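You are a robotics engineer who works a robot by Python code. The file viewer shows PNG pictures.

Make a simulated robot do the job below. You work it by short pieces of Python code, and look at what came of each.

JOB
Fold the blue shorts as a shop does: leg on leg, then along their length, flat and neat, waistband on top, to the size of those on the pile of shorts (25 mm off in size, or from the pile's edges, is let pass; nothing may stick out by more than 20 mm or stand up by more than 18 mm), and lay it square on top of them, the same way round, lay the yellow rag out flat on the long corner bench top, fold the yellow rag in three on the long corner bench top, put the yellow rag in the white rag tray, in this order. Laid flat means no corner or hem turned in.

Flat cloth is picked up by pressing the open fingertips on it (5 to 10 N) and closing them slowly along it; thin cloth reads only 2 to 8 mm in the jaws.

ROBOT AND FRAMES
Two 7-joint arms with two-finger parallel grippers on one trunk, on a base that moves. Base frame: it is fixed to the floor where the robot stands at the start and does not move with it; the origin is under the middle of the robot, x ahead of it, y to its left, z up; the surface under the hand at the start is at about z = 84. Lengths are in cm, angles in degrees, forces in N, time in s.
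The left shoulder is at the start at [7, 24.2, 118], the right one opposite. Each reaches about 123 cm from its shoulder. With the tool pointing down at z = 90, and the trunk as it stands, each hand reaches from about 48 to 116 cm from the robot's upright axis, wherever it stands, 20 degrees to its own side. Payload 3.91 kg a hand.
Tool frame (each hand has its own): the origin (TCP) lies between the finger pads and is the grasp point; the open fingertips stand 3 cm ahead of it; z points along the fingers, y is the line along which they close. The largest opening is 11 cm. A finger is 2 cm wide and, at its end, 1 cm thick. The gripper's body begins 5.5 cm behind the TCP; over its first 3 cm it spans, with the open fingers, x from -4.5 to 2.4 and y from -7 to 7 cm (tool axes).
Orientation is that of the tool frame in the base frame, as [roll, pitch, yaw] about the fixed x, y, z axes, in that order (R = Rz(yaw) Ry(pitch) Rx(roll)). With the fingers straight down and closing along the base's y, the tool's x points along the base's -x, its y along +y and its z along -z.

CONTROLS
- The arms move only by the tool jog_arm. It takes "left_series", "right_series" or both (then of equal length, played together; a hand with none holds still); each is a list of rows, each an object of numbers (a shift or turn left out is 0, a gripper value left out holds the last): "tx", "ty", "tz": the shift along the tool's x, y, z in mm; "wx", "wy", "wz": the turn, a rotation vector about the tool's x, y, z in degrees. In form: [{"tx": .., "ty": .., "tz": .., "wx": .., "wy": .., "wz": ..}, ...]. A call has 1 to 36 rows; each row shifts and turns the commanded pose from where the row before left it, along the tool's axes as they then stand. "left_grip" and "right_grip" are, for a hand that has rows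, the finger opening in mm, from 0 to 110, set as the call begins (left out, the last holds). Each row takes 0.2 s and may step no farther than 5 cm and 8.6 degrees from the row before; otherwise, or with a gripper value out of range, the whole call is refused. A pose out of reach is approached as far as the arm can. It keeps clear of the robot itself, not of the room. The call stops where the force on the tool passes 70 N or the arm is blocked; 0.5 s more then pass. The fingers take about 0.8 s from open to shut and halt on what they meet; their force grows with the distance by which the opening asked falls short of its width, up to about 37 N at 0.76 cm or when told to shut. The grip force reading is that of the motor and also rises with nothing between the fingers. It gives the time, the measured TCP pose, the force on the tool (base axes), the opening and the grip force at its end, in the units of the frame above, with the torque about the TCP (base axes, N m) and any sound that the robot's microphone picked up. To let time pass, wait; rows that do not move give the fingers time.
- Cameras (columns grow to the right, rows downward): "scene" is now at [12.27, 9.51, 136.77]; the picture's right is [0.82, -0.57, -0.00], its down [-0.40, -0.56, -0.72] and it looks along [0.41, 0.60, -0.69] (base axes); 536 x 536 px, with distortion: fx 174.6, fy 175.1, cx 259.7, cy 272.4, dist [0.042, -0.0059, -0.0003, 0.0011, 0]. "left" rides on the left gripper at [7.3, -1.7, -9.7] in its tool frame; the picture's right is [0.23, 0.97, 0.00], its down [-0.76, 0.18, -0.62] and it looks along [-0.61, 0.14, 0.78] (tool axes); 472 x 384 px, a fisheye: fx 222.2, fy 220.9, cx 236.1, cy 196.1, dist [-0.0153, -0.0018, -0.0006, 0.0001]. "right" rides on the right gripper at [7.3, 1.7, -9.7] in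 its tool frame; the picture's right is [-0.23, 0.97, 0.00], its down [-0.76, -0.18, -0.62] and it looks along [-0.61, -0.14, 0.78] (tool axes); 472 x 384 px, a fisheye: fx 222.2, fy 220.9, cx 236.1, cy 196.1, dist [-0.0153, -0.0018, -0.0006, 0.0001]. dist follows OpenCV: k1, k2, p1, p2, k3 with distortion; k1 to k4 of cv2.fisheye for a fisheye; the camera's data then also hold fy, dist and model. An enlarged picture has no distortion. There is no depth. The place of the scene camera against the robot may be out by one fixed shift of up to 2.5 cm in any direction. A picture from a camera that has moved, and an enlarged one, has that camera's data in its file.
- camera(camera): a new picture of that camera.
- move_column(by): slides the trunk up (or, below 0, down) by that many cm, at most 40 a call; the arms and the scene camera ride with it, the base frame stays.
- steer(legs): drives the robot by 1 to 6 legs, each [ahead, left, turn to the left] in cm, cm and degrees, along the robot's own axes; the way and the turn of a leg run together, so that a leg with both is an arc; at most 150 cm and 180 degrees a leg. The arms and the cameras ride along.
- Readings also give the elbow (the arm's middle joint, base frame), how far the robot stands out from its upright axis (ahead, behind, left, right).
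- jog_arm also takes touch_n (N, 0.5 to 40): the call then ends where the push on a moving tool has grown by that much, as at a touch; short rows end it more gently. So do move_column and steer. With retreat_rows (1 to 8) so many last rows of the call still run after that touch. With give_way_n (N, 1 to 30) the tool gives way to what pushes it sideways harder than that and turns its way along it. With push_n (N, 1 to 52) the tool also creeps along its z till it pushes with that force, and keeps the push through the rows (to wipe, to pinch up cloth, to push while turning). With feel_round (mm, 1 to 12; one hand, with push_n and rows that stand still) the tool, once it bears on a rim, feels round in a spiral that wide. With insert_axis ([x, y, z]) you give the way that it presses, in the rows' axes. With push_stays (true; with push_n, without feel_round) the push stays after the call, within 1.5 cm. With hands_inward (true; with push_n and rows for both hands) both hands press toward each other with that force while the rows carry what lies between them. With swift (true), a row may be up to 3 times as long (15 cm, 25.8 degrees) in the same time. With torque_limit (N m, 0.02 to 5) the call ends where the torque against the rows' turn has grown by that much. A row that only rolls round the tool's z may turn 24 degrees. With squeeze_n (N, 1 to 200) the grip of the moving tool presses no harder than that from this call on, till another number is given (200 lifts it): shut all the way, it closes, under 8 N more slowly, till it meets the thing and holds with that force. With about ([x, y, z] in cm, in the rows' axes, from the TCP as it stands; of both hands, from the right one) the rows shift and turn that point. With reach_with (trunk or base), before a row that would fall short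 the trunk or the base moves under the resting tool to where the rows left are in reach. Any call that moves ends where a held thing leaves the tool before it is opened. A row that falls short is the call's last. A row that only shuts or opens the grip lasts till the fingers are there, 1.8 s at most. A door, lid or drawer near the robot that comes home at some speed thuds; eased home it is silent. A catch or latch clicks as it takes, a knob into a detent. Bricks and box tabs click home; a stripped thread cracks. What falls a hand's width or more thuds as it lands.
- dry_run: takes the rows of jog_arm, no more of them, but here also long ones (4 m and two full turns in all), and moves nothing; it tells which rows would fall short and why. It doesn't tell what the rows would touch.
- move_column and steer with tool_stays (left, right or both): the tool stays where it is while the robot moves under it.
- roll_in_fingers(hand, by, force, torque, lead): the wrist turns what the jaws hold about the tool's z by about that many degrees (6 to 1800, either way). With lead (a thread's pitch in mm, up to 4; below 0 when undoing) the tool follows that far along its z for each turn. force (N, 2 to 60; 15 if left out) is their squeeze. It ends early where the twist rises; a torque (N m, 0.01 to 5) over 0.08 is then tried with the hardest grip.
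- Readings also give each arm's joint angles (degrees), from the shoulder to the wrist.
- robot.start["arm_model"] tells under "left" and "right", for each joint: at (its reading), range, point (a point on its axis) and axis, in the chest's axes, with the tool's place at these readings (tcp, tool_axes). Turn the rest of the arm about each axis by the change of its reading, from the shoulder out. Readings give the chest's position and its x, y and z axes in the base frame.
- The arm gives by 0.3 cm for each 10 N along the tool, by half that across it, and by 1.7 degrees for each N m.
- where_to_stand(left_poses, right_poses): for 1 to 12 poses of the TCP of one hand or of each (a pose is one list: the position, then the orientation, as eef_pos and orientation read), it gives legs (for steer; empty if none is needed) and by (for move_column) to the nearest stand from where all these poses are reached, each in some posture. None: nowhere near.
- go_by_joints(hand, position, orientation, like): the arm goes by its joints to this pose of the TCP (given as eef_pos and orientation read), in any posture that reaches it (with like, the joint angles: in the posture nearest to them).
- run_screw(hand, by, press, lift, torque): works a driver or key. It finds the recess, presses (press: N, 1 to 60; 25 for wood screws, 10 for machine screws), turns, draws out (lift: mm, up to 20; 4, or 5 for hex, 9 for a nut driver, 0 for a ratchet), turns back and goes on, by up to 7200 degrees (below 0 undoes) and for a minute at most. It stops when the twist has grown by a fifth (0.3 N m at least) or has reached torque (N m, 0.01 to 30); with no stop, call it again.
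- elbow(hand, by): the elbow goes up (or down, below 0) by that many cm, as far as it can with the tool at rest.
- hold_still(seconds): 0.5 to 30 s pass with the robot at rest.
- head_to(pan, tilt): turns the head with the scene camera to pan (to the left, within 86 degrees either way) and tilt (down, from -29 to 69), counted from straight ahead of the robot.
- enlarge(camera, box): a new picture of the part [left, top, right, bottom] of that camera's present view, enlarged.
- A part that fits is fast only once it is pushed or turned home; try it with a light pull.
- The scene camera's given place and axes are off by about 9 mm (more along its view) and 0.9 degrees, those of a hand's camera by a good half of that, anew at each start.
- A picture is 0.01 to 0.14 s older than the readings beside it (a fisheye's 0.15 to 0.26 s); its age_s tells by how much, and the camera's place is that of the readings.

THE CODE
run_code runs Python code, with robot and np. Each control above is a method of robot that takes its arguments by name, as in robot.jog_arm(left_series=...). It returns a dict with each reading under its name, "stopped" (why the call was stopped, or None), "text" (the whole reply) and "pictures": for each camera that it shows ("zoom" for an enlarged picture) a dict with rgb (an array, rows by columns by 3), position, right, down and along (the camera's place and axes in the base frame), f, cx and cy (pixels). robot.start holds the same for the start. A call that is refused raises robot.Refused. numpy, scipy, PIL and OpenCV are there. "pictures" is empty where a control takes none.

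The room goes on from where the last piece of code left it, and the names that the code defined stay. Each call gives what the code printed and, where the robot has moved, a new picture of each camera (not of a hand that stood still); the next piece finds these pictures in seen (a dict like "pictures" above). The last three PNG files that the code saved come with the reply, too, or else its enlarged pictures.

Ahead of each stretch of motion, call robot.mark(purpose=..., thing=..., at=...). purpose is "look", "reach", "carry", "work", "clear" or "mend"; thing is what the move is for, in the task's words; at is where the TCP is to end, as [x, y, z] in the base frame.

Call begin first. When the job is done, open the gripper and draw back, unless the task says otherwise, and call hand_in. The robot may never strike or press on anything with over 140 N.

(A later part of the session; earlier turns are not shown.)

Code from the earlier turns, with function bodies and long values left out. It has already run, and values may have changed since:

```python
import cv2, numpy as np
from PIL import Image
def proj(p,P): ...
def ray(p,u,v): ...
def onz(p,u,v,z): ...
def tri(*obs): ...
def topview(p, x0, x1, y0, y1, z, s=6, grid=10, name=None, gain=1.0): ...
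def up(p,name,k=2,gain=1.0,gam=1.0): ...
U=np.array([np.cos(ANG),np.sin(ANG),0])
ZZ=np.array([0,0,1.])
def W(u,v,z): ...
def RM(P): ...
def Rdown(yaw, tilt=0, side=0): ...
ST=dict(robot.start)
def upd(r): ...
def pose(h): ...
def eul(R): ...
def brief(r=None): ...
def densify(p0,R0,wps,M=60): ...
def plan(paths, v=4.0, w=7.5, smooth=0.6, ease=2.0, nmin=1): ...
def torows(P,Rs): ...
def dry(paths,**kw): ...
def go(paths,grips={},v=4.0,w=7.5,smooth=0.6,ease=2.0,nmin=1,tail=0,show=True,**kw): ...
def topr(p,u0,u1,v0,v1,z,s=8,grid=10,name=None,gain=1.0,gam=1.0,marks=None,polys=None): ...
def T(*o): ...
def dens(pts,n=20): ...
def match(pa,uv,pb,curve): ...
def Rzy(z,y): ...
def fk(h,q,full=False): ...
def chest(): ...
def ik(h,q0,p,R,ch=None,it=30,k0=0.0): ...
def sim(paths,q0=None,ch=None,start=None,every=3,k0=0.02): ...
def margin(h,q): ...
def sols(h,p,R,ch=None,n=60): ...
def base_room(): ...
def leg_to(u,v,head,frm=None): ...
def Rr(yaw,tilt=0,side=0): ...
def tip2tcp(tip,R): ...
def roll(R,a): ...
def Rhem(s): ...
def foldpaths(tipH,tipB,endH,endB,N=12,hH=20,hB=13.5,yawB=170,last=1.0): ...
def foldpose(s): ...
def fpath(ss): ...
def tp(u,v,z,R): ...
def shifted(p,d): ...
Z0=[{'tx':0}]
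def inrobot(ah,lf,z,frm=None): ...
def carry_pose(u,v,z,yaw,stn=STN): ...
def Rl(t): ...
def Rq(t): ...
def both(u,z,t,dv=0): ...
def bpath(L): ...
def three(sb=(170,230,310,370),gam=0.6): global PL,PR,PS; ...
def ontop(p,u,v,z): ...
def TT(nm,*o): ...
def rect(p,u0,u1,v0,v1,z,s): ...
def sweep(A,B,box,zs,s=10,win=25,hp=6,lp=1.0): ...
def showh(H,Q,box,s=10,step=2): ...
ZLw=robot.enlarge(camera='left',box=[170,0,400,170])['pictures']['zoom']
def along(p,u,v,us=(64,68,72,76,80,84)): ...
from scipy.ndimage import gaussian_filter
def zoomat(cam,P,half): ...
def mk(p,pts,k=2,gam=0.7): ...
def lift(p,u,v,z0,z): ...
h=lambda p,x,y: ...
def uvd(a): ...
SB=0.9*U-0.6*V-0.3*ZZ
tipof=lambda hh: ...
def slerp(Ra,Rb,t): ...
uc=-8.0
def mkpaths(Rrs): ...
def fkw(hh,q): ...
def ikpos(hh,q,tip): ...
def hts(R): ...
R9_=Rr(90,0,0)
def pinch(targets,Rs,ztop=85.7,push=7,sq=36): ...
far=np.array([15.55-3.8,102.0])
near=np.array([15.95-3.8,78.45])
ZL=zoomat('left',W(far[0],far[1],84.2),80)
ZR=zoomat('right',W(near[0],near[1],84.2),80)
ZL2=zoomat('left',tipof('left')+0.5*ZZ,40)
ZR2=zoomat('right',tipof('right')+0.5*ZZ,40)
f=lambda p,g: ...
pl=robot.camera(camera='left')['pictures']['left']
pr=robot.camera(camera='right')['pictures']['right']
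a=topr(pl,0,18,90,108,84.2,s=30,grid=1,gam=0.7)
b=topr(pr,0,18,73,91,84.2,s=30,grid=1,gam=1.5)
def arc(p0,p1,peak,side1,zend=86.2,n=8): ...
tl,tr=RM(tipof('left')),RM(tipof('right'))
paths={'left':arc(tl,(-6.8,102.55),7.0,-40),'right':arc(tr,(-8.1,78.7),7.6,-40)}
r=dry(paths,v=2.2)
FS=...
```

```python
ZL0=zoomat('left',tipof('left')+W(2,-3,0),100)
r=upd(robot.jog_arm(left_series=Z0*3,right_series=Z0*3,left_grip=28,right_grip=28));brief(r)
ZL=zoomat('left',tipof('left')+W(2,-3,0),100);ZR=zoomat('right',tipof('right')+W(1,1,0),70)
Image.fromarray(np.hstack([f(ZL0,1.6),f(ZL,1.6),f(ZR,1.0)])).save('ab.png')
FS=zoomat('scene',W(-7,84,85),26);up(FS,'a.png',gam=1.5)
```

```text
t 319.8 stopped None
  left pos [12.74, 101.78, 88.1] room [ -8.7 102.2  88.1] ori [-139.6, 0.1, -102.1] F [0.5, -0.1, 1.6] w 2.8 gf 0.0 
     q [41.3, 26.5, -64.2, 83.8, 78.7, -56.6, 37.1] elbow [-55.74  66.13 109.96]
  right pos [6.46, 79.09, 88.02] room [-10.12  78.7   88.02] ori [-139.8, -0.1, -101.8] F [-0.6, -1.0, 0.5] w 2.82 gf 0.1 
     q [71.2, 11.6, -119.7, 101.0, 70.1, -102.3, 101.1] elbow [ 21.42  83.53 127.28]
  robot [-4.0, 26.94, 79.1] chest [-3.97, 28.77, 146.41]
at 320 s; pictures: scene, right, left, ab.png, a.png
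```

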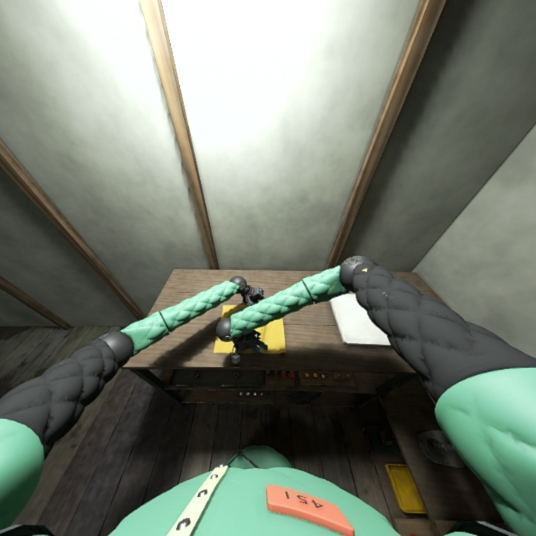

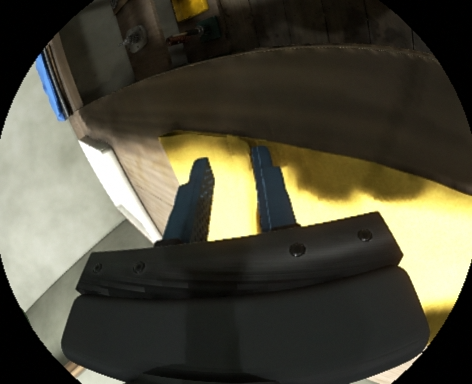

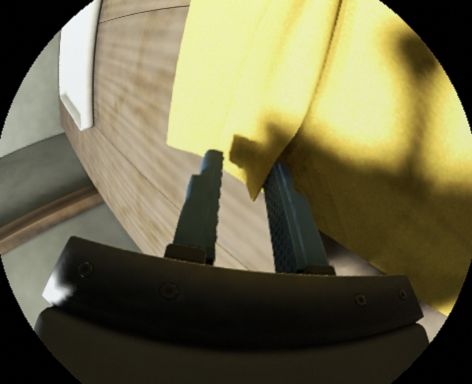

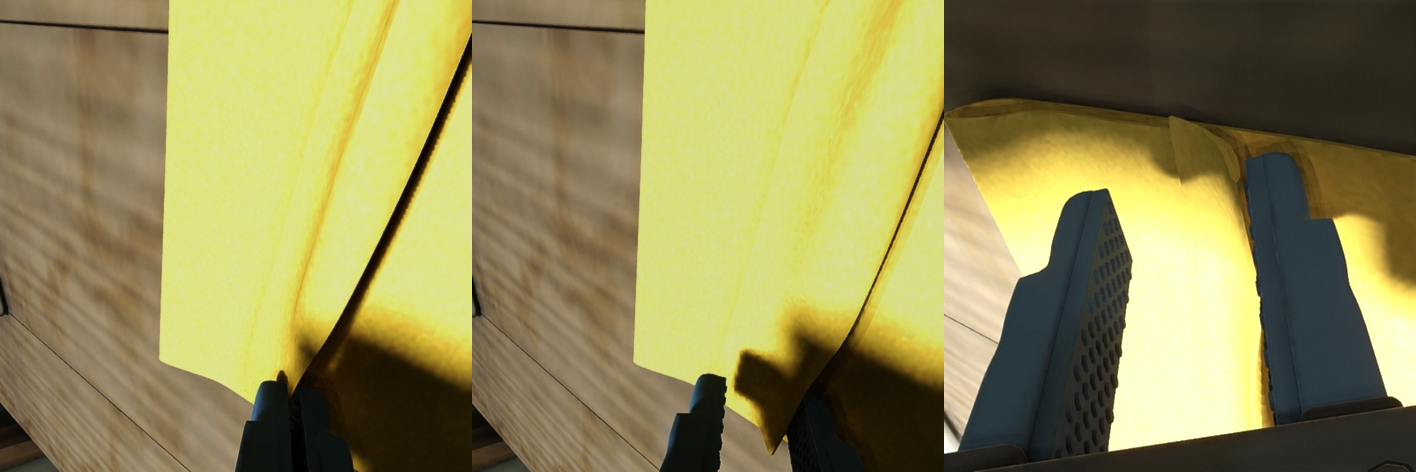

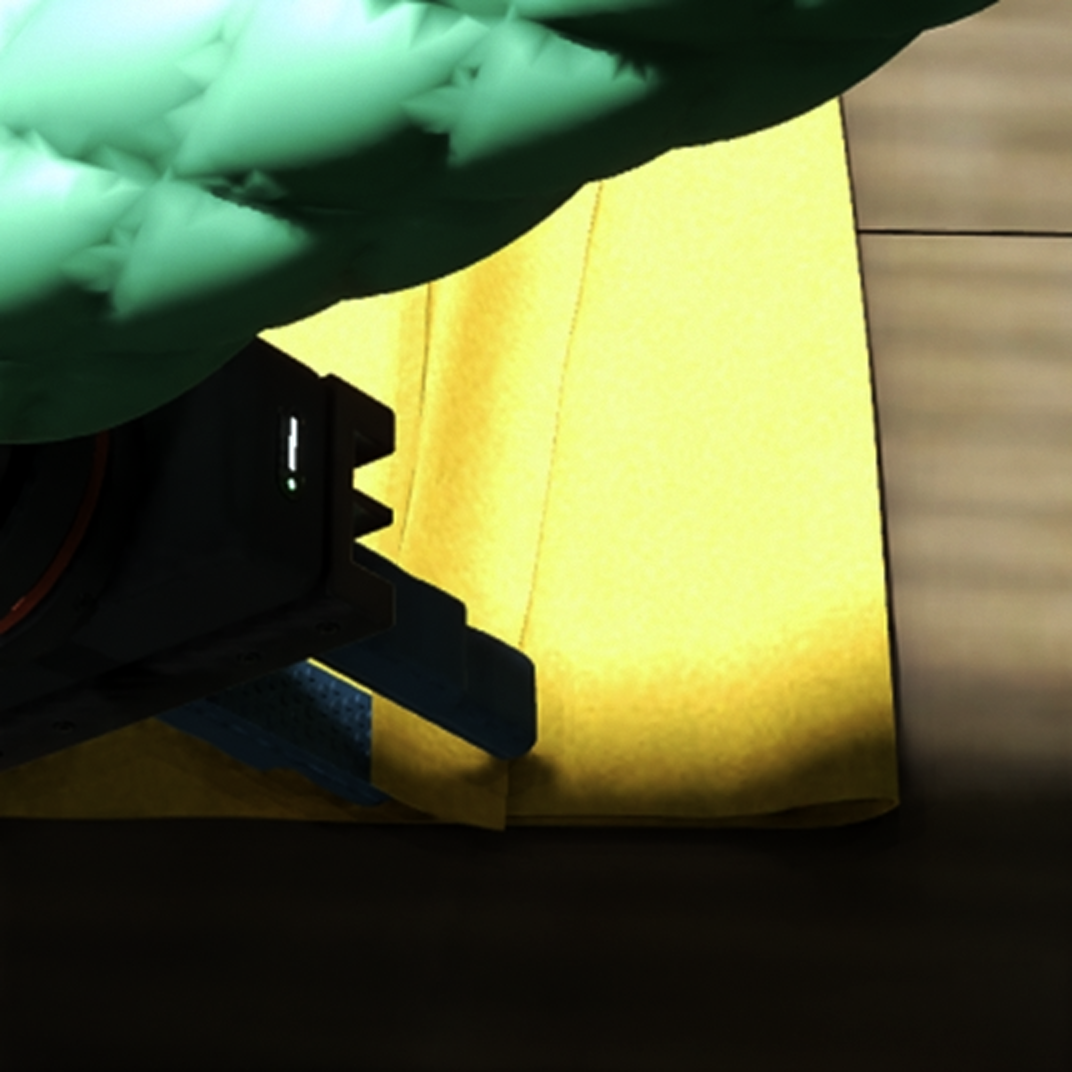

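```python
pl=robot.camera(camera='left')['pictures']['left'];pr=robot.camera(camera='right')['pictures']['right']
ZLw=zoomat('left',W(-5,97,85),110)
a=topr(ZLw,-16,4,88,108,84.8,s=30,grid=1,gam=2.0);b=topr(shifted(FS,SB),-16,4,74,94,84.8,s=30,grid=1,gam=1.5)
Image.fromarray(np.hstack([a,b])).save('c.png')
for hh in('left','right'):
    p,R=pose(hh);print(hh,[RM(p+3*R[:,2]+s*1.4*R[:,1]) for s in(-1,1)])
```

```text
Traceback (most recent call last):
  File "code125", line 2, in <module>
    ZLw=zoomat('left',W(-5,97,85),110)
  File "code96", line 3, in zoomat
    return robot.enlarge(camera=cam,box=[float(c[0]-half),float(c[1]-half),float(c[0]+half),float(c[1]+half)])['pictures']['zoom']
           ~~~~~~~~~~~~~^^^^^^^^^^^^^^^^^^^^^^^^^^^^^^^^^^^^^^^^^^^^^^^^^^^^^^^^^^^^^^^^^^^^^^^^^^^^^^^^^^^^^^
Refused: -29.752484581152544 is not a number from 0 to 384
at 320 s; pictures: none, as the robot has not moved
```

```python
def zoomat(cam,P,half):
    p=robot.camera(camera=cam)['pictures'][cam];c=proj(p,P);H_,W_=p['rgb'].shape[:2]
    cx=float(np.clip(c[0],half,W_-half));cy=float(np.clip(c[1],half,H_-half))
    return robot.enlarge(camera=cam,box=[cx-half,cy-half,cx+half,cy+half])['pictures']['zoom']
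ZLw=zoomat('left',W(-5,97,85),110)
a=topr(ZLw,-16,4,88,108,84.8,s=30,grid=1,gam=2.5);b=topr(shifted(FS,SB),-16,4,74,94,84.8,s=30,grid=1,gam=1.5)
Image.fromarray(np.hstack([a,b])).save('c.png')
for hh in('left','right'):
    p,R=pose(hh);print(hh,[RM(p+3*R[:,2]+s*1.4*R[:,1]) for s in(-1,1)])
```

```text
left [array([ -5.69, 102.2 ,  86.72]), array([ -7.82, 102.21,  84.91])]
right [array([-7.12, 78.71, 86.63]), array([-9.26, 78.7 , 84.82])]
at 320 s; pictures: c.png
```

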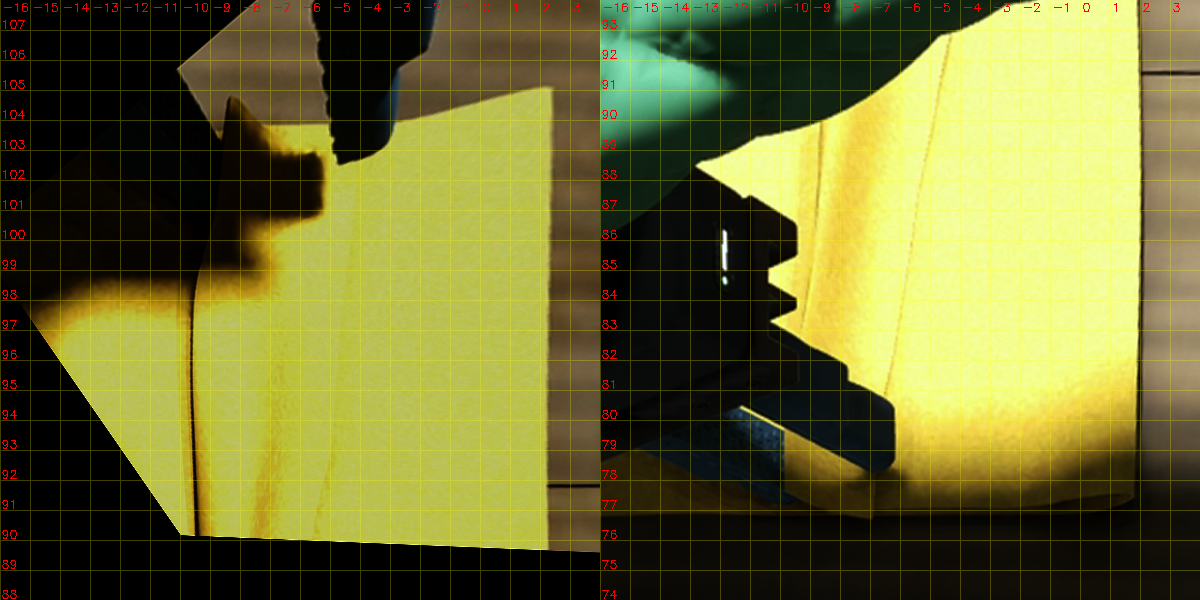

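```python
robot.mark(purpose='mend',thing='yellow rag: sweep the turned-back hem flat',at=tp(-17.5,81,85,Rr(90,0,3))[0].round(1).tolist())
go({'left':[tp(-8.3,102.1,86.4,Rr(90,0,-32)),tp(-8.0,101,88,Rr(90,0,-8))],'right':[tp(-9.4,78.9,86.3,Rr(90,0,-32)),tp(-9.2,80,88,Rr(90,0,-8))]},v=2,ease=0.7,show=False)
Rs_=Rr(90,0,3)
go({'left':[tp(-6.7,100,87,Rs_),tp(-6.7,100,85.0,Rs_)],'right':[tp(-8.1,81,87,Rs_),tp(-8.1,81,85.0,Rs_)]},grips={'left':76,'right':62},v=1.0,w=5,ease=0.7,smooth=0.3)
ZLa=zoomat('left',W(-6,99,85),120);ZRa=zoomat('right',W(-8,81,85),120)
r=go({'left':[tp(-19.3,100,85.0,Rs_)],'right':[tp(-17.6,81,85.0,Rs_)]},v=1.2,ease=1)
ZLb=zoomat('left',W(-13,99,85),120);ZRb=zoomat('right',W(-13,81,85),120)
Image.fromarray(np.vstack([np.hstack([f(ZLa,1.5),f(ZRa,1.5)]),np.hstack([f(ZLb,1.5),f(ZRb,1.5)])])).save('ab.png')
FS=zoomat('scene',W(uc,90,85),60)
topr(shifted(FS,SB),-40,24,70,112,84.2,s=16,grid=2,gam=1.3,name='top.png');
```

```text
t 324.3 stopped None
  left pos [14.47, 99.34, 87.94] room [ -6.5  100.18  87.94] ori [176.7, -0.2, -102.0] F [-0.6, -0.7, -0.1] w 7.63 gf 0.1 
     q [54.4, 18.5, -82.3, 84.0, 55.1, -85.1, 64.5] elbow [-48.72  75.42 116.28]
  right pos [8.91, 80.93, 88.37] room [-8.11 81.01 88.37] ori [176.8, 0.5, -102.0] F [0.1, -0.5, -0.3] w 6.25 gf 0.0 
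     q [67.7, 31.7, -110.3, 112.4, 57.3, -66.6, 91.4] elbow [ 38.9   77.88 126.82]
  robot [-3.99, 26.94, 79.1] chest [-3.76, 28.72, 146.34]
t 327.8 stopped None
  left pos [2.0, 101.79, 87.95] room [-19.21  99.98  87.95] ori [177.4, -0.1, -102.1] F [-0.6, -0.1, -0.2] w 7.63 gf 0.1 
     q [53.1, 30.0, -80.6, 90.5, 56.2, -82.7, 59.6] elbow [-58.9   71.29 117.77]
  right pos [-0.2, 83.01, 87.92] room [-17.45  81.15  87.92] ori [176.9, -0.2, -102.0] F [0.0, -0.3, -0.1] w 6.25 gf 0.1 
     q [66.5, 22.1, -108.6, 106.6, 59.2, -68.8, 94.4] elbow [ 30.73  80.4  124.6 ]
  robot [-4.0, 26.94, 79.1] chest [-3.93, 28.7, 146.29]
at 328 s; pictures: scene, right, left, ab.png, top.png
```

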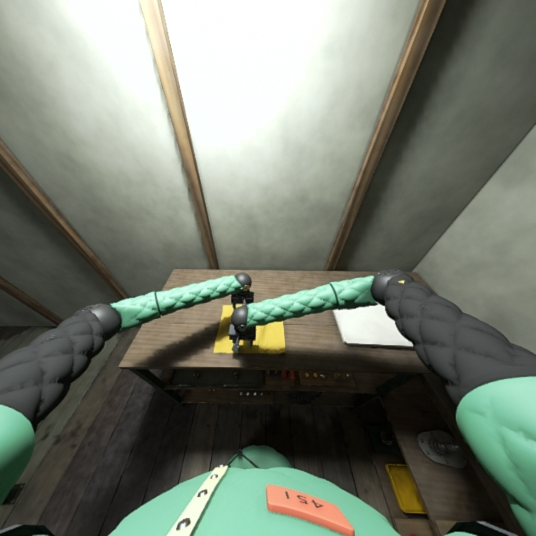

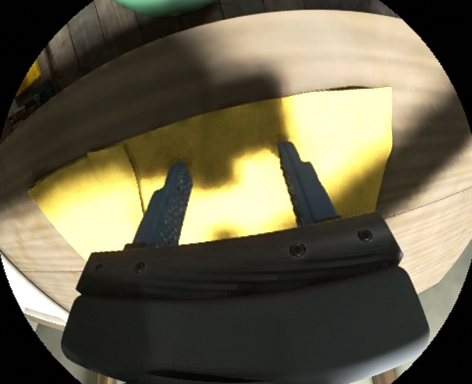

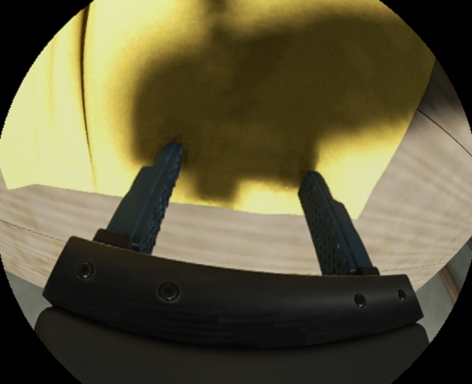

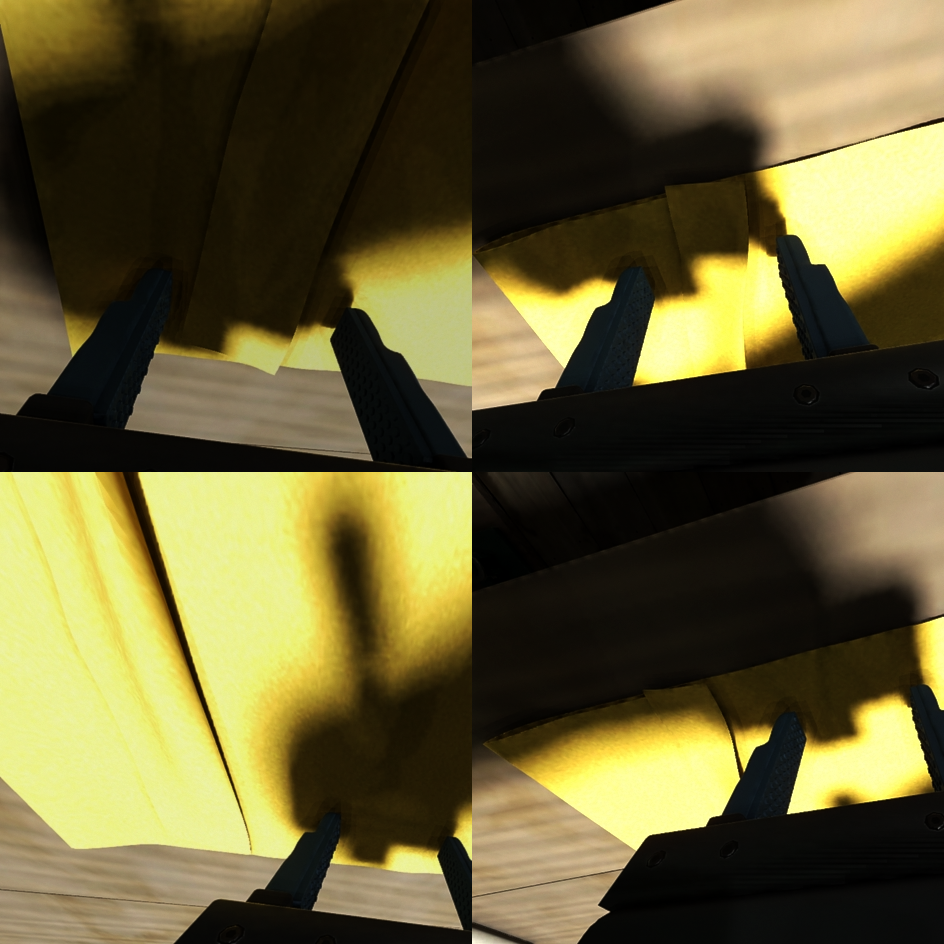

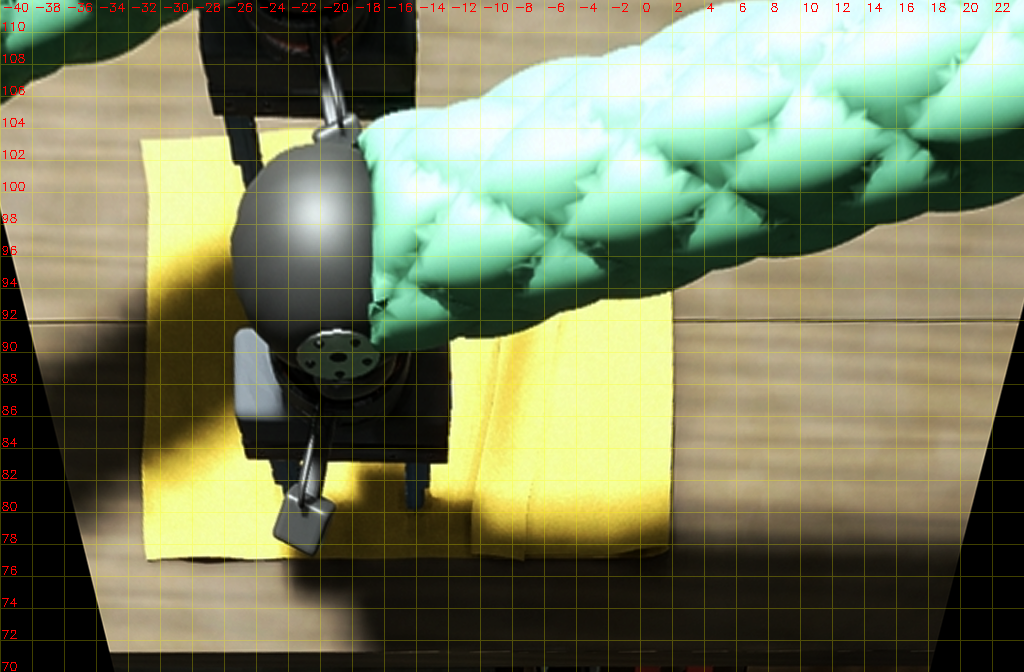

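```python
ZLw=zoomat('left',W(-7,97,85),130);ZRw=zoomat('right',W(-8,80,85),90)
def enh(im):
    g=im.astype(float)[...,0]*0.3+im.astype(float)[...,1]*0.4+im.astype(float)[...,2]*0.3
    g=np.log(g+8);d=gaussian_filter(g,1.2)-gaussian_filter(g,8)
    return np.clip(im*0.55+ (d*900)[...,None]+50,0,255).astype(np.uint8)
def top2(p,u0,u1,v0,v1,z,s=30,marks=None):
    raw=topr(p,u0,u1,v0,v1,z,s=s,grid=0);im=enh(raw)
    for x in range(int(np.ceil(u0)),int(u1)+1):
        X=int((x-u0)*s);cv2.line(im,(X,0),(X,14),(255,0,0),1);cv2.line(im,(X,im.shape[0]-10),(X,im.shape[0]),(255,0,0),1)
        if x%2==0: cv2.putText(im,'%g'%x,(X+2,26),0,0.4,(255,0,0),1)
    for y in range(int(np.ceil(v0)),int(v1)+1):
        Y=int((v1-y)*s);cv2.line(im,(0,Y),(10,Y),(255,0,0),1)
        if y%2==0: cv2.putText(im,'%g'%y,(12,Y+4),0,0.4,(255,0,0),1)
    for m in marks or []: cv2.drawMarker(im,(int((m[0]-u0)*s),int((v1-m[1])*s)),(255,0,255),cv2.MARKER_CROSS,10,1)
    return im
Image.fromarray(np.hstack([top2(ZLw,-16,4,88,108,84.6),top2(ZRw,-16,4,74,94,84.6)])).save('c.png')
```

```text
at 328 s; pictures: c.png
```

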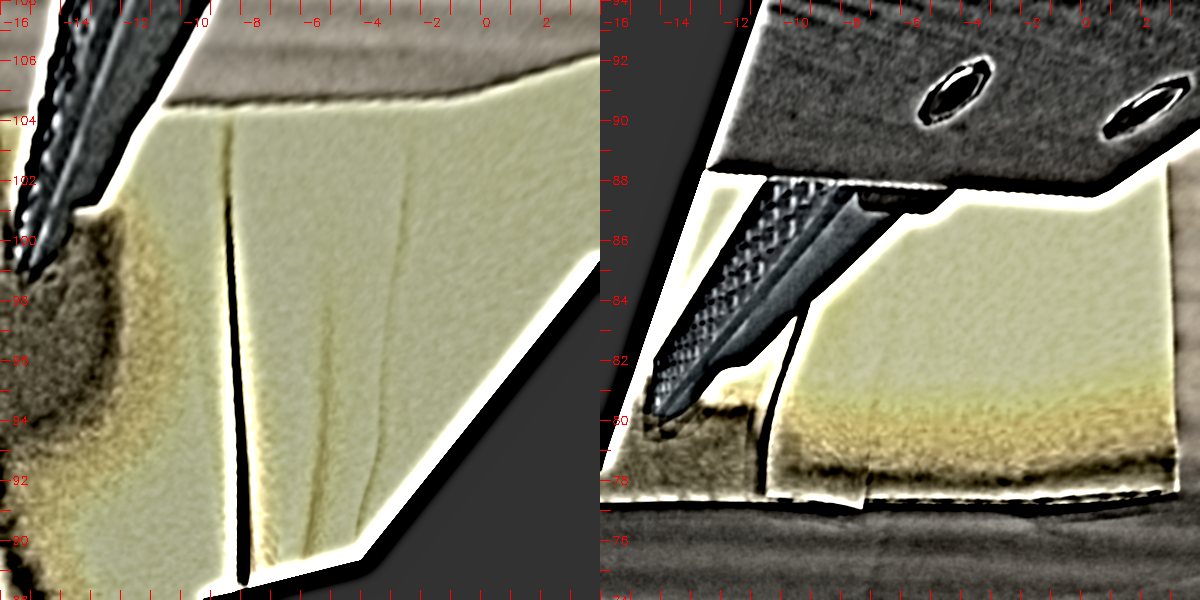

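```python
Rs_=Rr(90,0,4)
cl=-4.3-1.0-3.8;cr=-7.0-1.0-3.1
robot.mark(purpose='mend',thing='yellow rag: draw the turned-back hem over',at=tp(cr,80,85,Rs_)[0].round(1).tolist())
go({'left':[tp(-17.5,100,86.6,Rs_),tp(cl,100.3,86.4,Rs_)],'right':[tp(-16.5,81,86.6,Rs_),tp(cr,80.3,86.4,Rs_)]},v=2.5,ease=1,tail=1)
ZLw=zoomat('left',W(-6,99,85),100);ZRw=zoomat('right',W(-8,80,85),100)
fl=lambda hh:[RM(tipof(hh)+sg*(ST[hh+'_width']/2+d)*pose(hh)[1][:,1]+x*pose(hh)[1][:,0]) for sg in(-1,) for d in(0,1) for x in(-1,1)]
Image.fromarray(np.hstack([top2(ZLw,-14,2,92,108,84.6,s=38,marks=fl('left')),top2(ZRw,-16,0,74,90,84.6,s=38,marks=fl('right'))])).save('c.png')
```

```text
t 330.4 stopped None
  left pos [12.19, 99.95, 89.4] room [ -8.86 100.3   89.4 ] ori [175.9, 0.4, -102.1] F [-0.8, -1.5, 0.6] w 7.63 gf 0.1 
     q [54.6, 20.7, -81.5, 86.2, 54.7, -86.5, 64.1] elbow [-50.52  74.35 117.26]
  right pos [5.83, 80.6, 89.42] room [-11.06  80.05  89.42] ori [176.4, -0.3, -102.0] F [-0.3, -1.1, 0.3] w 6.25 gf 0.0 
     q [67.8, 29.2, -109.7, 112.6, 58.2, -67.6, 93.3] elbow [ 37.05  78.39 126.86]
  robot [-3.99, 26.94, 79.1] chest [-3.72, 28.62, 146.43]
at 330 s; pictures: scene, right, left, c.png
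```

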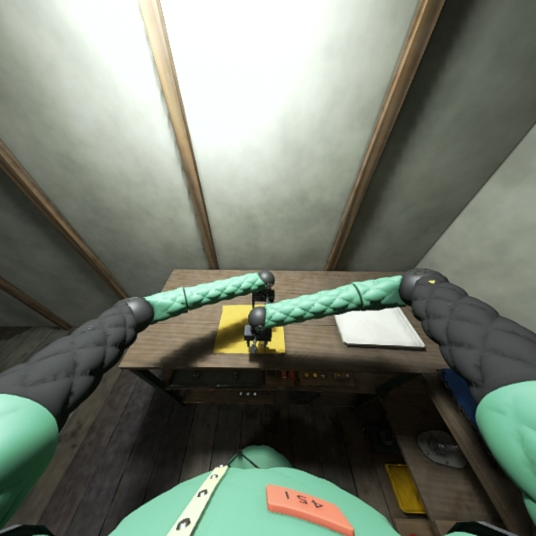

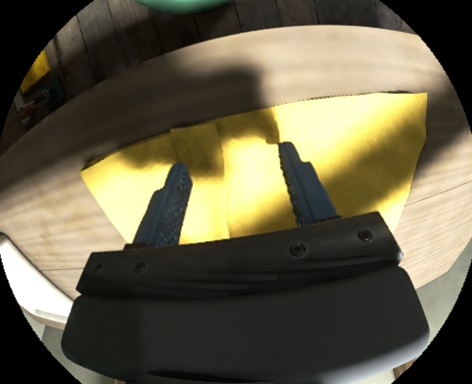

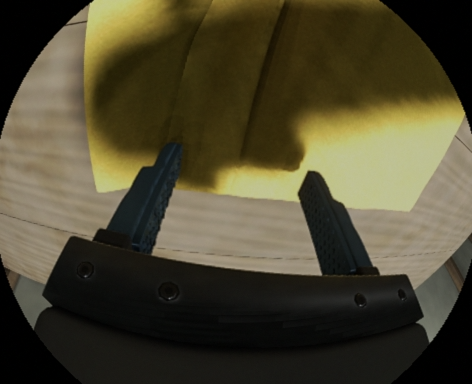

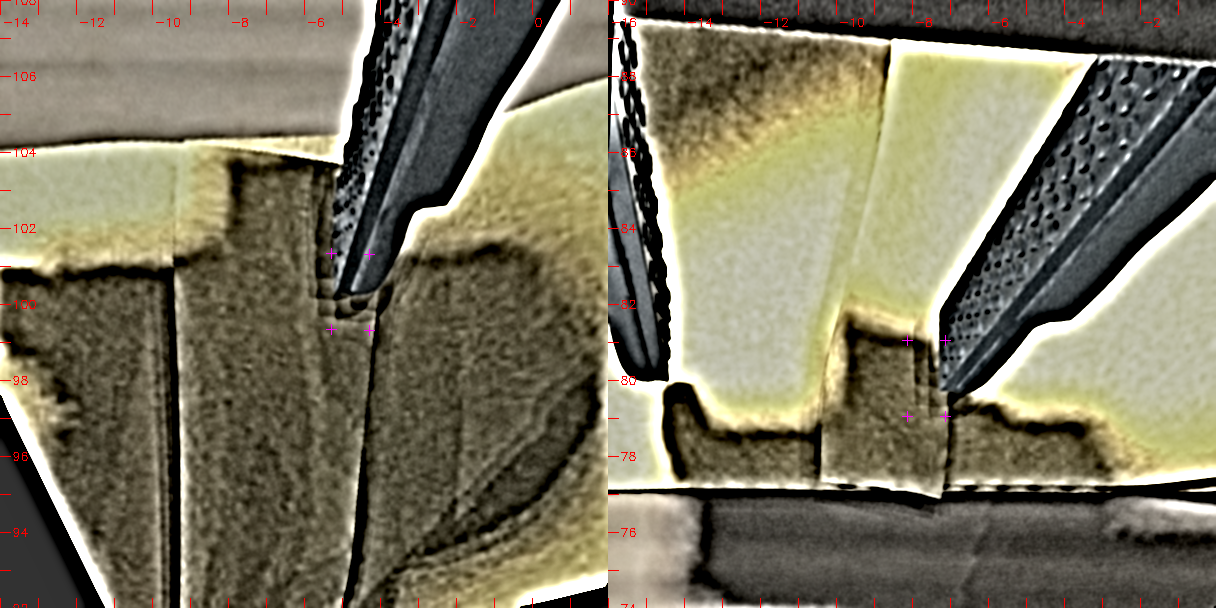

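```python
r=go({'left':[tp(cl,100.3,84.0,Rs_)],'right':[tp(cr,80.2,84.0,Rs_)]},v=0.45,ease=0,touch_n=3,show=False);print(r['stopped'])
upd(robot.jog_arm(left_series=Z0*2,right_series=Z0*2,push_n=3.5))
print(RM(tipof('left')),RM(tipof('right')),ST['left_ft_force'],ST['right_ft_force'])
pL,RLh=pose('left');pR,RRh=pose('right')
go({'left':[(pL-4.2*U,RLh)],'right':[(pR-2.5*U,RRh)]},v=0.7,ease=0.5,push_n=3.5,tail=1)
def look2(cl_=-8,cr_=-10,z=84.6):
    global ZLw,ZRw
    ZLw=zoomat('left',W(cl_,98,85),130);ZRw=zoomat('right',W(cr_,80,85),130)
    Image.fromarray(np.hstack([top2(ZLw,-18,4,88,108,z,s=30,marks=fl('left')),top2(ZRw,-18,4,73,93,z,s=30,marks=fl('right'))])).save('c.png')
look2()
```

```text
stopped in row 6 (left hand): the force on the tool changed by as much as was asked; the commanded pose now lies on the row's line, as far along as the tool got
[ -9.29 100.39  84.63] [-11.03  80.12  84.67] [-1.8, -0.8, 4.1] [0.3, 0.4, 2.5]
t 334.8 stopped None
  left pos [7.92, 100.96, 87.74] room [-13.24 100.4   87.74] ori [176.3, 0.4, -102.1] F [1.7, -0.7, 1.7] w 7.67 gf 0.4 
     q [53.6, 24.3, -81.4, 87.1, 54.7, -84.4, 62.0] elbow [-53.69  73.3  116.63]
  right pos [3.52, 81.38, 87.59] room [-13.48  80.33  87.59] ori [176.1, 0.1, -102.0] F [1.2, -0.6, 4.6] w 6.26 gf 0.1 
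     q [65.8, 26.6, -109.0, 109.7, 57.0, -67.4, 93.5] elbow [ 34.7   78.85 124.92]
  robot [-4.0, 26.94, 79.0] chest [-3.8, 28.71, 146.41]
at 335 s; pictures: scene, right, left, c.png
```

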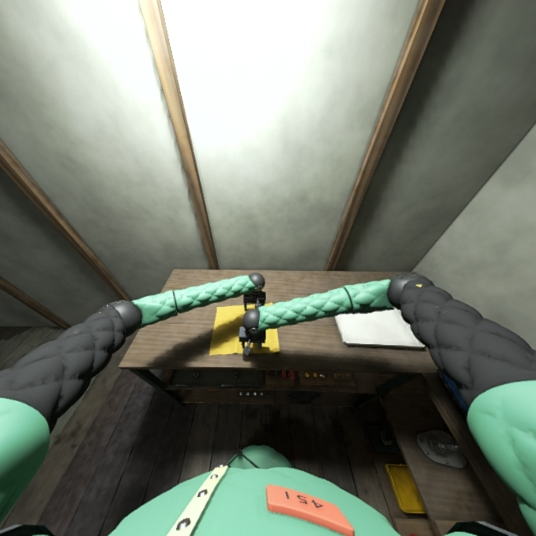

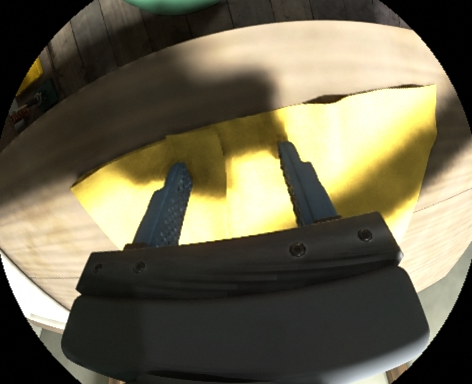

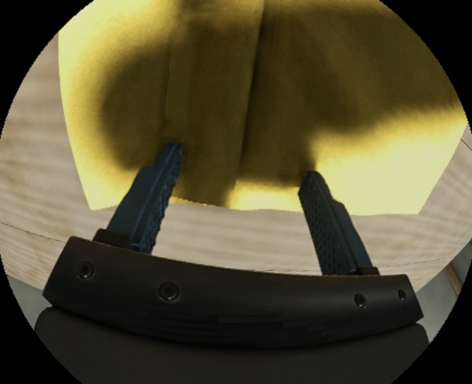

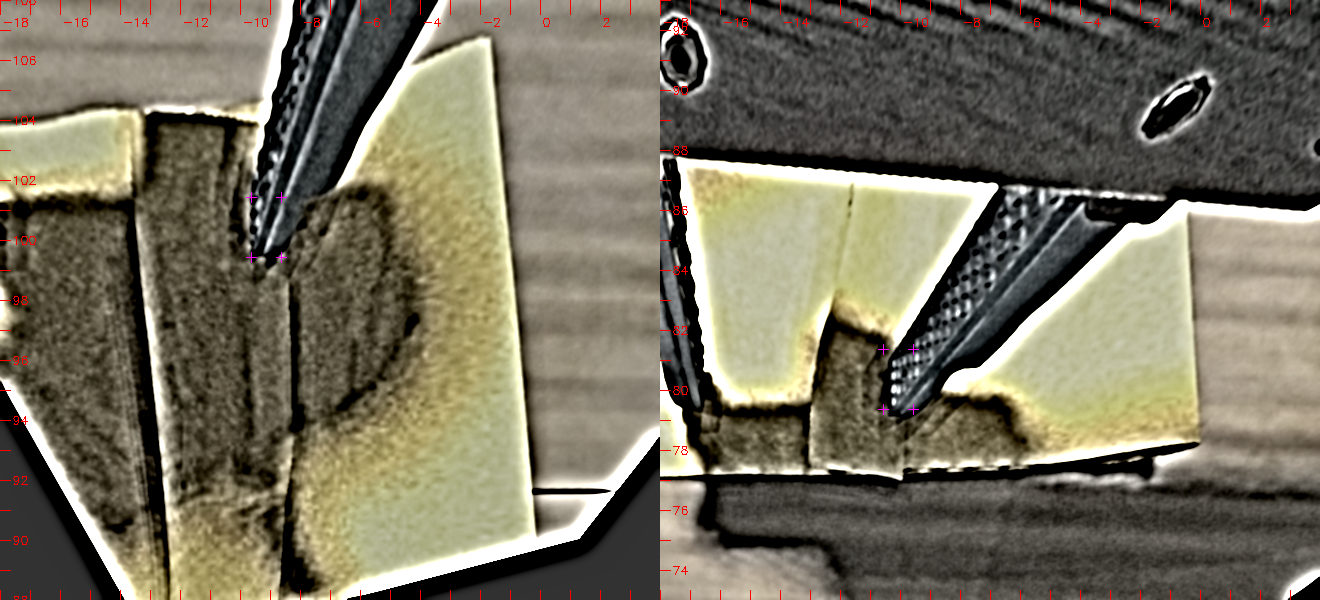

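```python
Rp=Rr(183,45);Rd=Rr(0,0,0)
pL,RLh=pose('left');pR,RRh=pose('right')
paths={'left':[(pL+2.5*ZZ,RLh),tp(-15,99,90,Rr(50,0,0)),tp(-14,94,89,Rr(12,0,0)),tp(-11,92.5,88,Rd)],
       'right':[(pR+2.5*ZZ,RRh),tp(-2,82,92,Rr(130,18)),tp(1,89,91,Rr(172,38)),tp(-3,92.5,88,Rp)]}
full={'left':paths['left']+[tp(-8.7,92.5,84.7,Rd),tp(-16,92.5,84.7,Rr(12,0,0))],'right':paths['right']+[tp(-4.5,92.5,85.2,Rp),tp(-4.5,92.5,85.1,Rp)]}
sim(full);dry(full);
```

```text
left 0.0 err 0.0 [ 54.  24. -81.  86.  55. -84.  61.] elbow [-53.  74. 117.] wrist [-12. 100. 107.]
left 1.0 err 0.0 [ 57.  25. -84.  88.  58. -84.  63.] elbow [-54.  75. 119.] wrist [-12. 100. 109.]
left 2.0 err 0.0 [ 61.  29. -88.  93.  64. -79.  25.] elbow [-58.  75. 123.] wrist [-15.  99. 112.]
left 3.0 err 0.0 [ 63.  30. -94.  99.  63. -77.  -7.] elbow [-59.  75. 124.] wrist [-14.  94. 111.]
left 4.0 err 0.0 [ 62.  28. -95.  99.  62. -77. -16.] elbow [-56.  76. 123.] wrist [-11.  92. 110.]
left 5.0 err 0.0 [ 60.  25. -95.  95.  60. -76. -16.] elbow [-54.  76. 121.] wrist [ -9.  92. 107.]
left 6.0 err 0.0 [ 58.  32. -93.  98.  60. -75.  -8.] elbow [-60.  73. 121.] wrist [-16.  92. 107.]
right 0.0 err 0.0 [  65.   26. -108.  109.   57.  -68.   93.] elbow [ 35.  79. 124.] wrist [-12.  80. 107.]
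right 1.0 err 0.0 [  64.   27. -104.  111.   58.  -72.   92.] elbow [ 36.  78. 123.] wrist [-12.  80. 109.]
right 2.0 err 0.0 [  66.   45. -106.  124.   41.  -62.   53.] elbow [ 50.  72. 129.] wrist [  2.  77. 113.]
right 3.0 err 0.0 [  70.   51. -109.  111.   80.  -27.  -26.] elbow [ 54.  69. 132.] wrist [ 14.  87. 108.]
right 4.0 err 0.0 [ 61.  46. -99.  99. 106. -32. -62.] elbow [ 50.  69. 126.] wrist [ 13.  93. 104.]
right 5.0 err 0.0 [ 57.  44. -96.  96. 103. -33. -62.] elbow [ 49.  69. 123.] wrist [ 11.  93. 101.]
right 6.0 err 0.0 [ 54.  44. -92.  96. 101. -35. -61.] elbow [ 49.  68. 122.] wrist [ 11.  93. 101.]
20 rows: every row is in reach
at 335 s; pictures: scene
```

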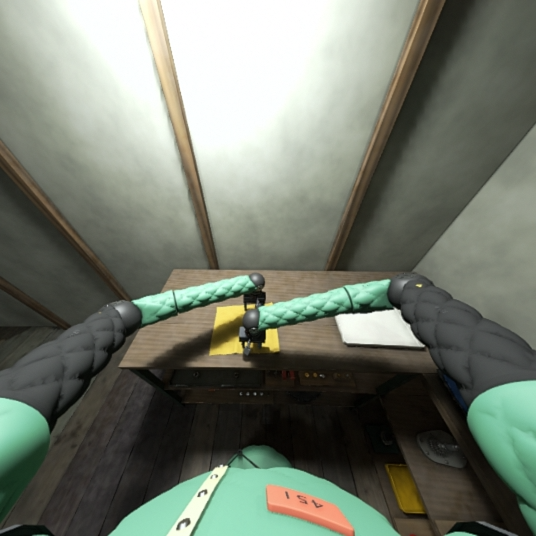

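```python
robot.mark(purpose='mend',thing='yellow rag: pin it and draw the turned-back hem over',at=tp(-8.7,92.5,84.7,Rd)[0].round(1).tolist())
go({'left':paths['left'][:1],'right':paths['right'][:1]},v=2.5,ease=0,show=False)
go({'left':paths['left'][1:],'right':paths['right'][1:]},grips={'left':110,'right':110},ease=1,tail=1)
ZLw=zoomat('left',W(-9,92,85),190);ZRw=zoomat('right',W(-8,92,85),190)
fl2=lambda hh:[RM(tipof(hh)+sg*(ST[hh+'_width']/2+d)*pose(hh)[1][:,1]+x*pose(hh)[1][:,0]) for sg in(-1,1) for d in(0,1) for x in(-1,1)]
pl=robot.camera(camera='left')['pictures']['left']
FS=zoomat('scene',W(-10,90,85),45)
Image.fromarray(np.hstack([top2(pl,-20,4,74,108,84.6,s=26,marks=fl2('left')),top2(shifted(FS,SB),-20,4,74,108,84.6,s=26,marks=fl2('right'))])).save('c.png')
```

```text
t 340.4 stopped None
  left pos [8.63, 92.78, 91.08] room [-10.85  92.55  91.08] ori [-179.8, -0.2, 167.9] F [-0.5, 0.7, 0.3] w 11.0 gf 0.0 
     q [61.4, 27.8, -93.3, 99.6, 61.4, -78.6, -15.5] elbow [-56.84  75.43 122.47]
  right pos [18.54, 90.68, 89.83] room [-0.72 92.55 89.83] ori [-179.8, 45.1, -9.3] F [-1.1, -0.3, 1.0] w 10.97 gf 0.2 
     q [68.1, 45.3, -108.7, 100.0, 112.7, -26.4, -64.5] elbow [ 49.73  71.01 130.22]
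  robot [-4.0, 26.94, 79.1] chest [-3.69, 28.55, 146.3]
at 340 s; pictures: scene, right, left, c.png
```

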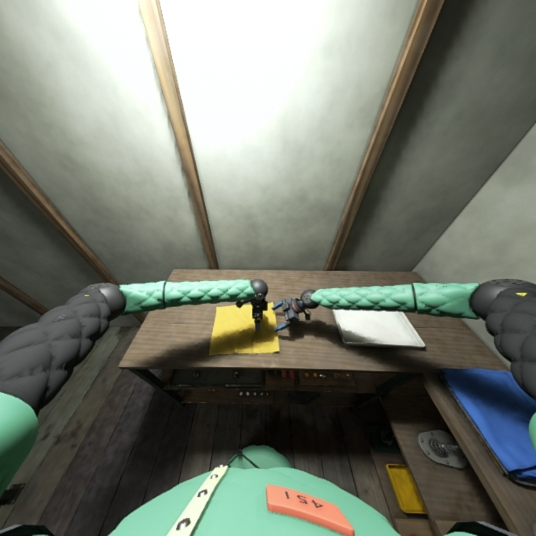

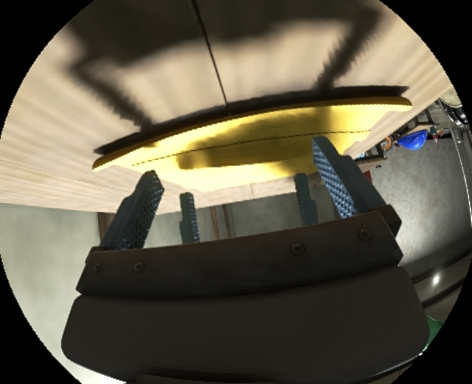

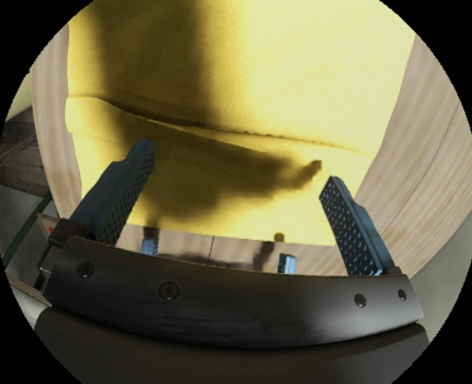

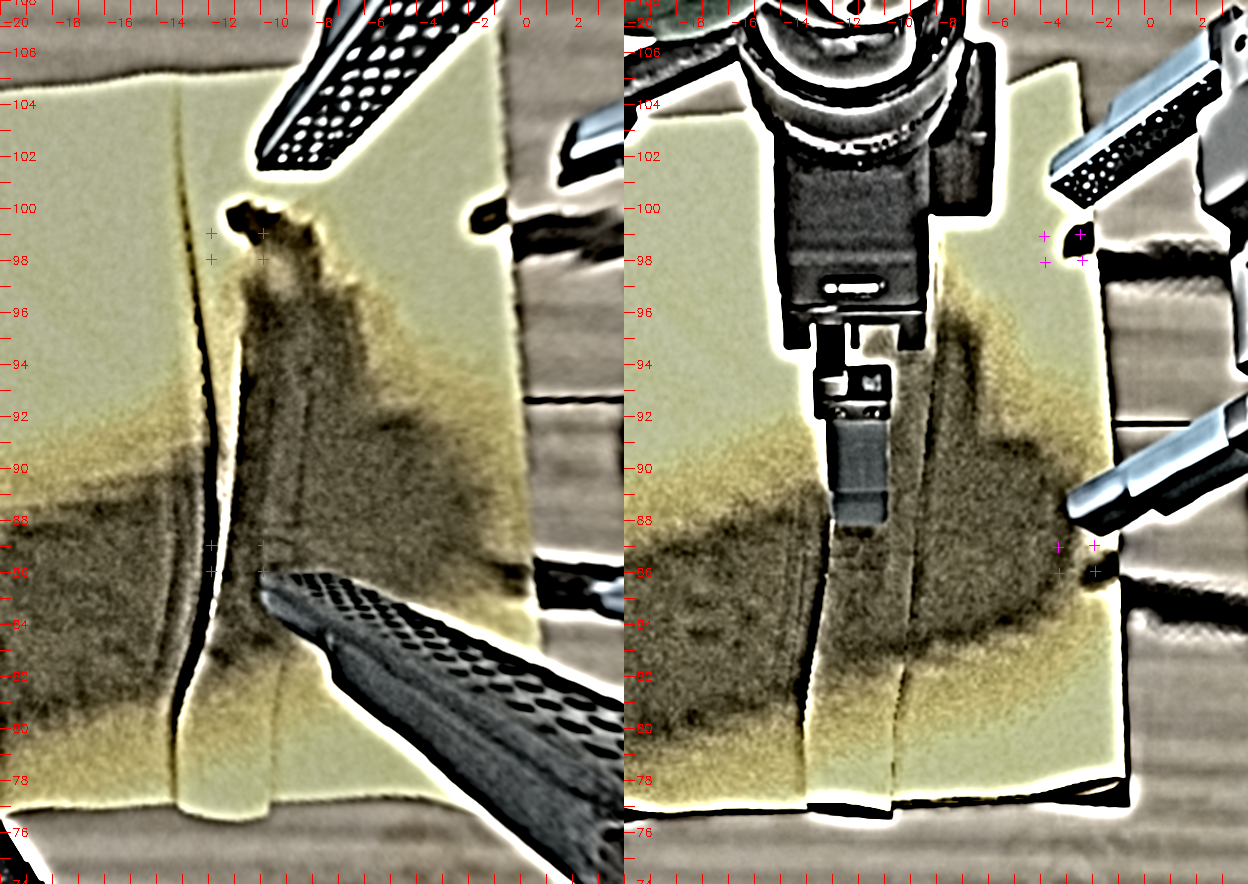

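```python
Rd0=Rr(-4.8,0,0)
go({'left':[tp(-8.6,92.5,86.0,Rd0)],'right':[tp(-4.2,92.5,86.2,Rp)]},v=1.5,ease=0.5,show=False)
r=go({'right':[tp(-4.2,92.5,84.3,Rp)]},v=0.45,ease=0,touch_n=6,show=False);print(r['stopped'],r['right_ft_force'])
pR,RRh=pose('right')
r=go({'right':[(pR-0.28*ZZ,RRh)]},v=0.3,ease=0,tail=1,show=False);print(RM(tipof('right')),r['right_ft_force'],r['right_ft_torque'])
r=go({'left':[tp(-8.6,92.5,84.0,Rd0)]},v=0.45,ease=0,touch_n=3,show=False);print(r['stopped'])
r=upd(robot.jog_arm(left_series=Z0*2,push_n=5));print(RM(tipof('left')),r['left_ft_force'],r['left_ft_torque'],r['right_ft_force'],r['right_ft_torque'])
z_=RM(tipof('left'))[2]
r=go({'left':[tp(-11.8,92.5,z_,Rr(3,0,0))]},v=0.7,ease=0.5,push_n=5,tail=1);print(r['left_ft_torque'],r['right_ft_torque'])
def look3():
    global FS,pl
    pl=robot.camera(camera='left')['pictures']['left']
    FS=zoomat('scene',W(-10,90,85),45)
    Image.fromarray(np.hstack([top2(pl,-22,2,74,108,84.6,s=26,marks=fl2('left')),top2(shifted(FS,SB),-22,2,74,108,84.6,s=26,marks=fl2('right'))])).save('c.png')
look3()
```

```text
stopped in row 5 (right hand): the force on the tool changed by as much as was asked; the commanded pose now lies on the row's line, as far along as the tool got [-0.3, -0.3, 1.0]
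[-4.34 92.61 84.87] [0.9, -0.9, 8.0] [0.0, 0.07, 0.05]
stopped in row 5 (left hand): the force on the tool changed by as much as was asked; the commanded pose now lies on the row's line, as far along as the tool got
[-8.52 92.51 84.3 ] [0.2, -1.0, 4.8] [-0.02, 0.06, 0.0] [0.4, -1.1, -0.6] [0.04, -0.02, -0.02]
t 347.5 stopped None
  left pos [7.93, 92.93, 87.35] room [-11.56  92.55  87.35] ori [-179.9, 0.4, 170.5] F [3.1, -1.5, 5.2] w 11.0 gf 0.1 
     q [58.8, 27.9, -93.6, 97.1, 59.3, -75.7, -14.6] elbow [-56.58  74.26 120.66]
  right pos [17.09, 91.17, 87.04] room [-2.24 92.73 87.04] ori [179.8, 45.1, -8.7] F [-0.7, 0.3, 2.1] w 10.97 gf 0.1 
     q [65.5, 42.8, -108.0, 96.8, 113.6, -26.1, -67.0] elbow [ 47.6   71.34 128.05]
  robot [-4.0, 26.94, 79.0] chest [-3.68, 28.58, 146.31]
[-0.01, -0.07, -0.01] [0.05, 0.04, 0.07]
at 348 s; pictures: scene, right, left, c.png
```

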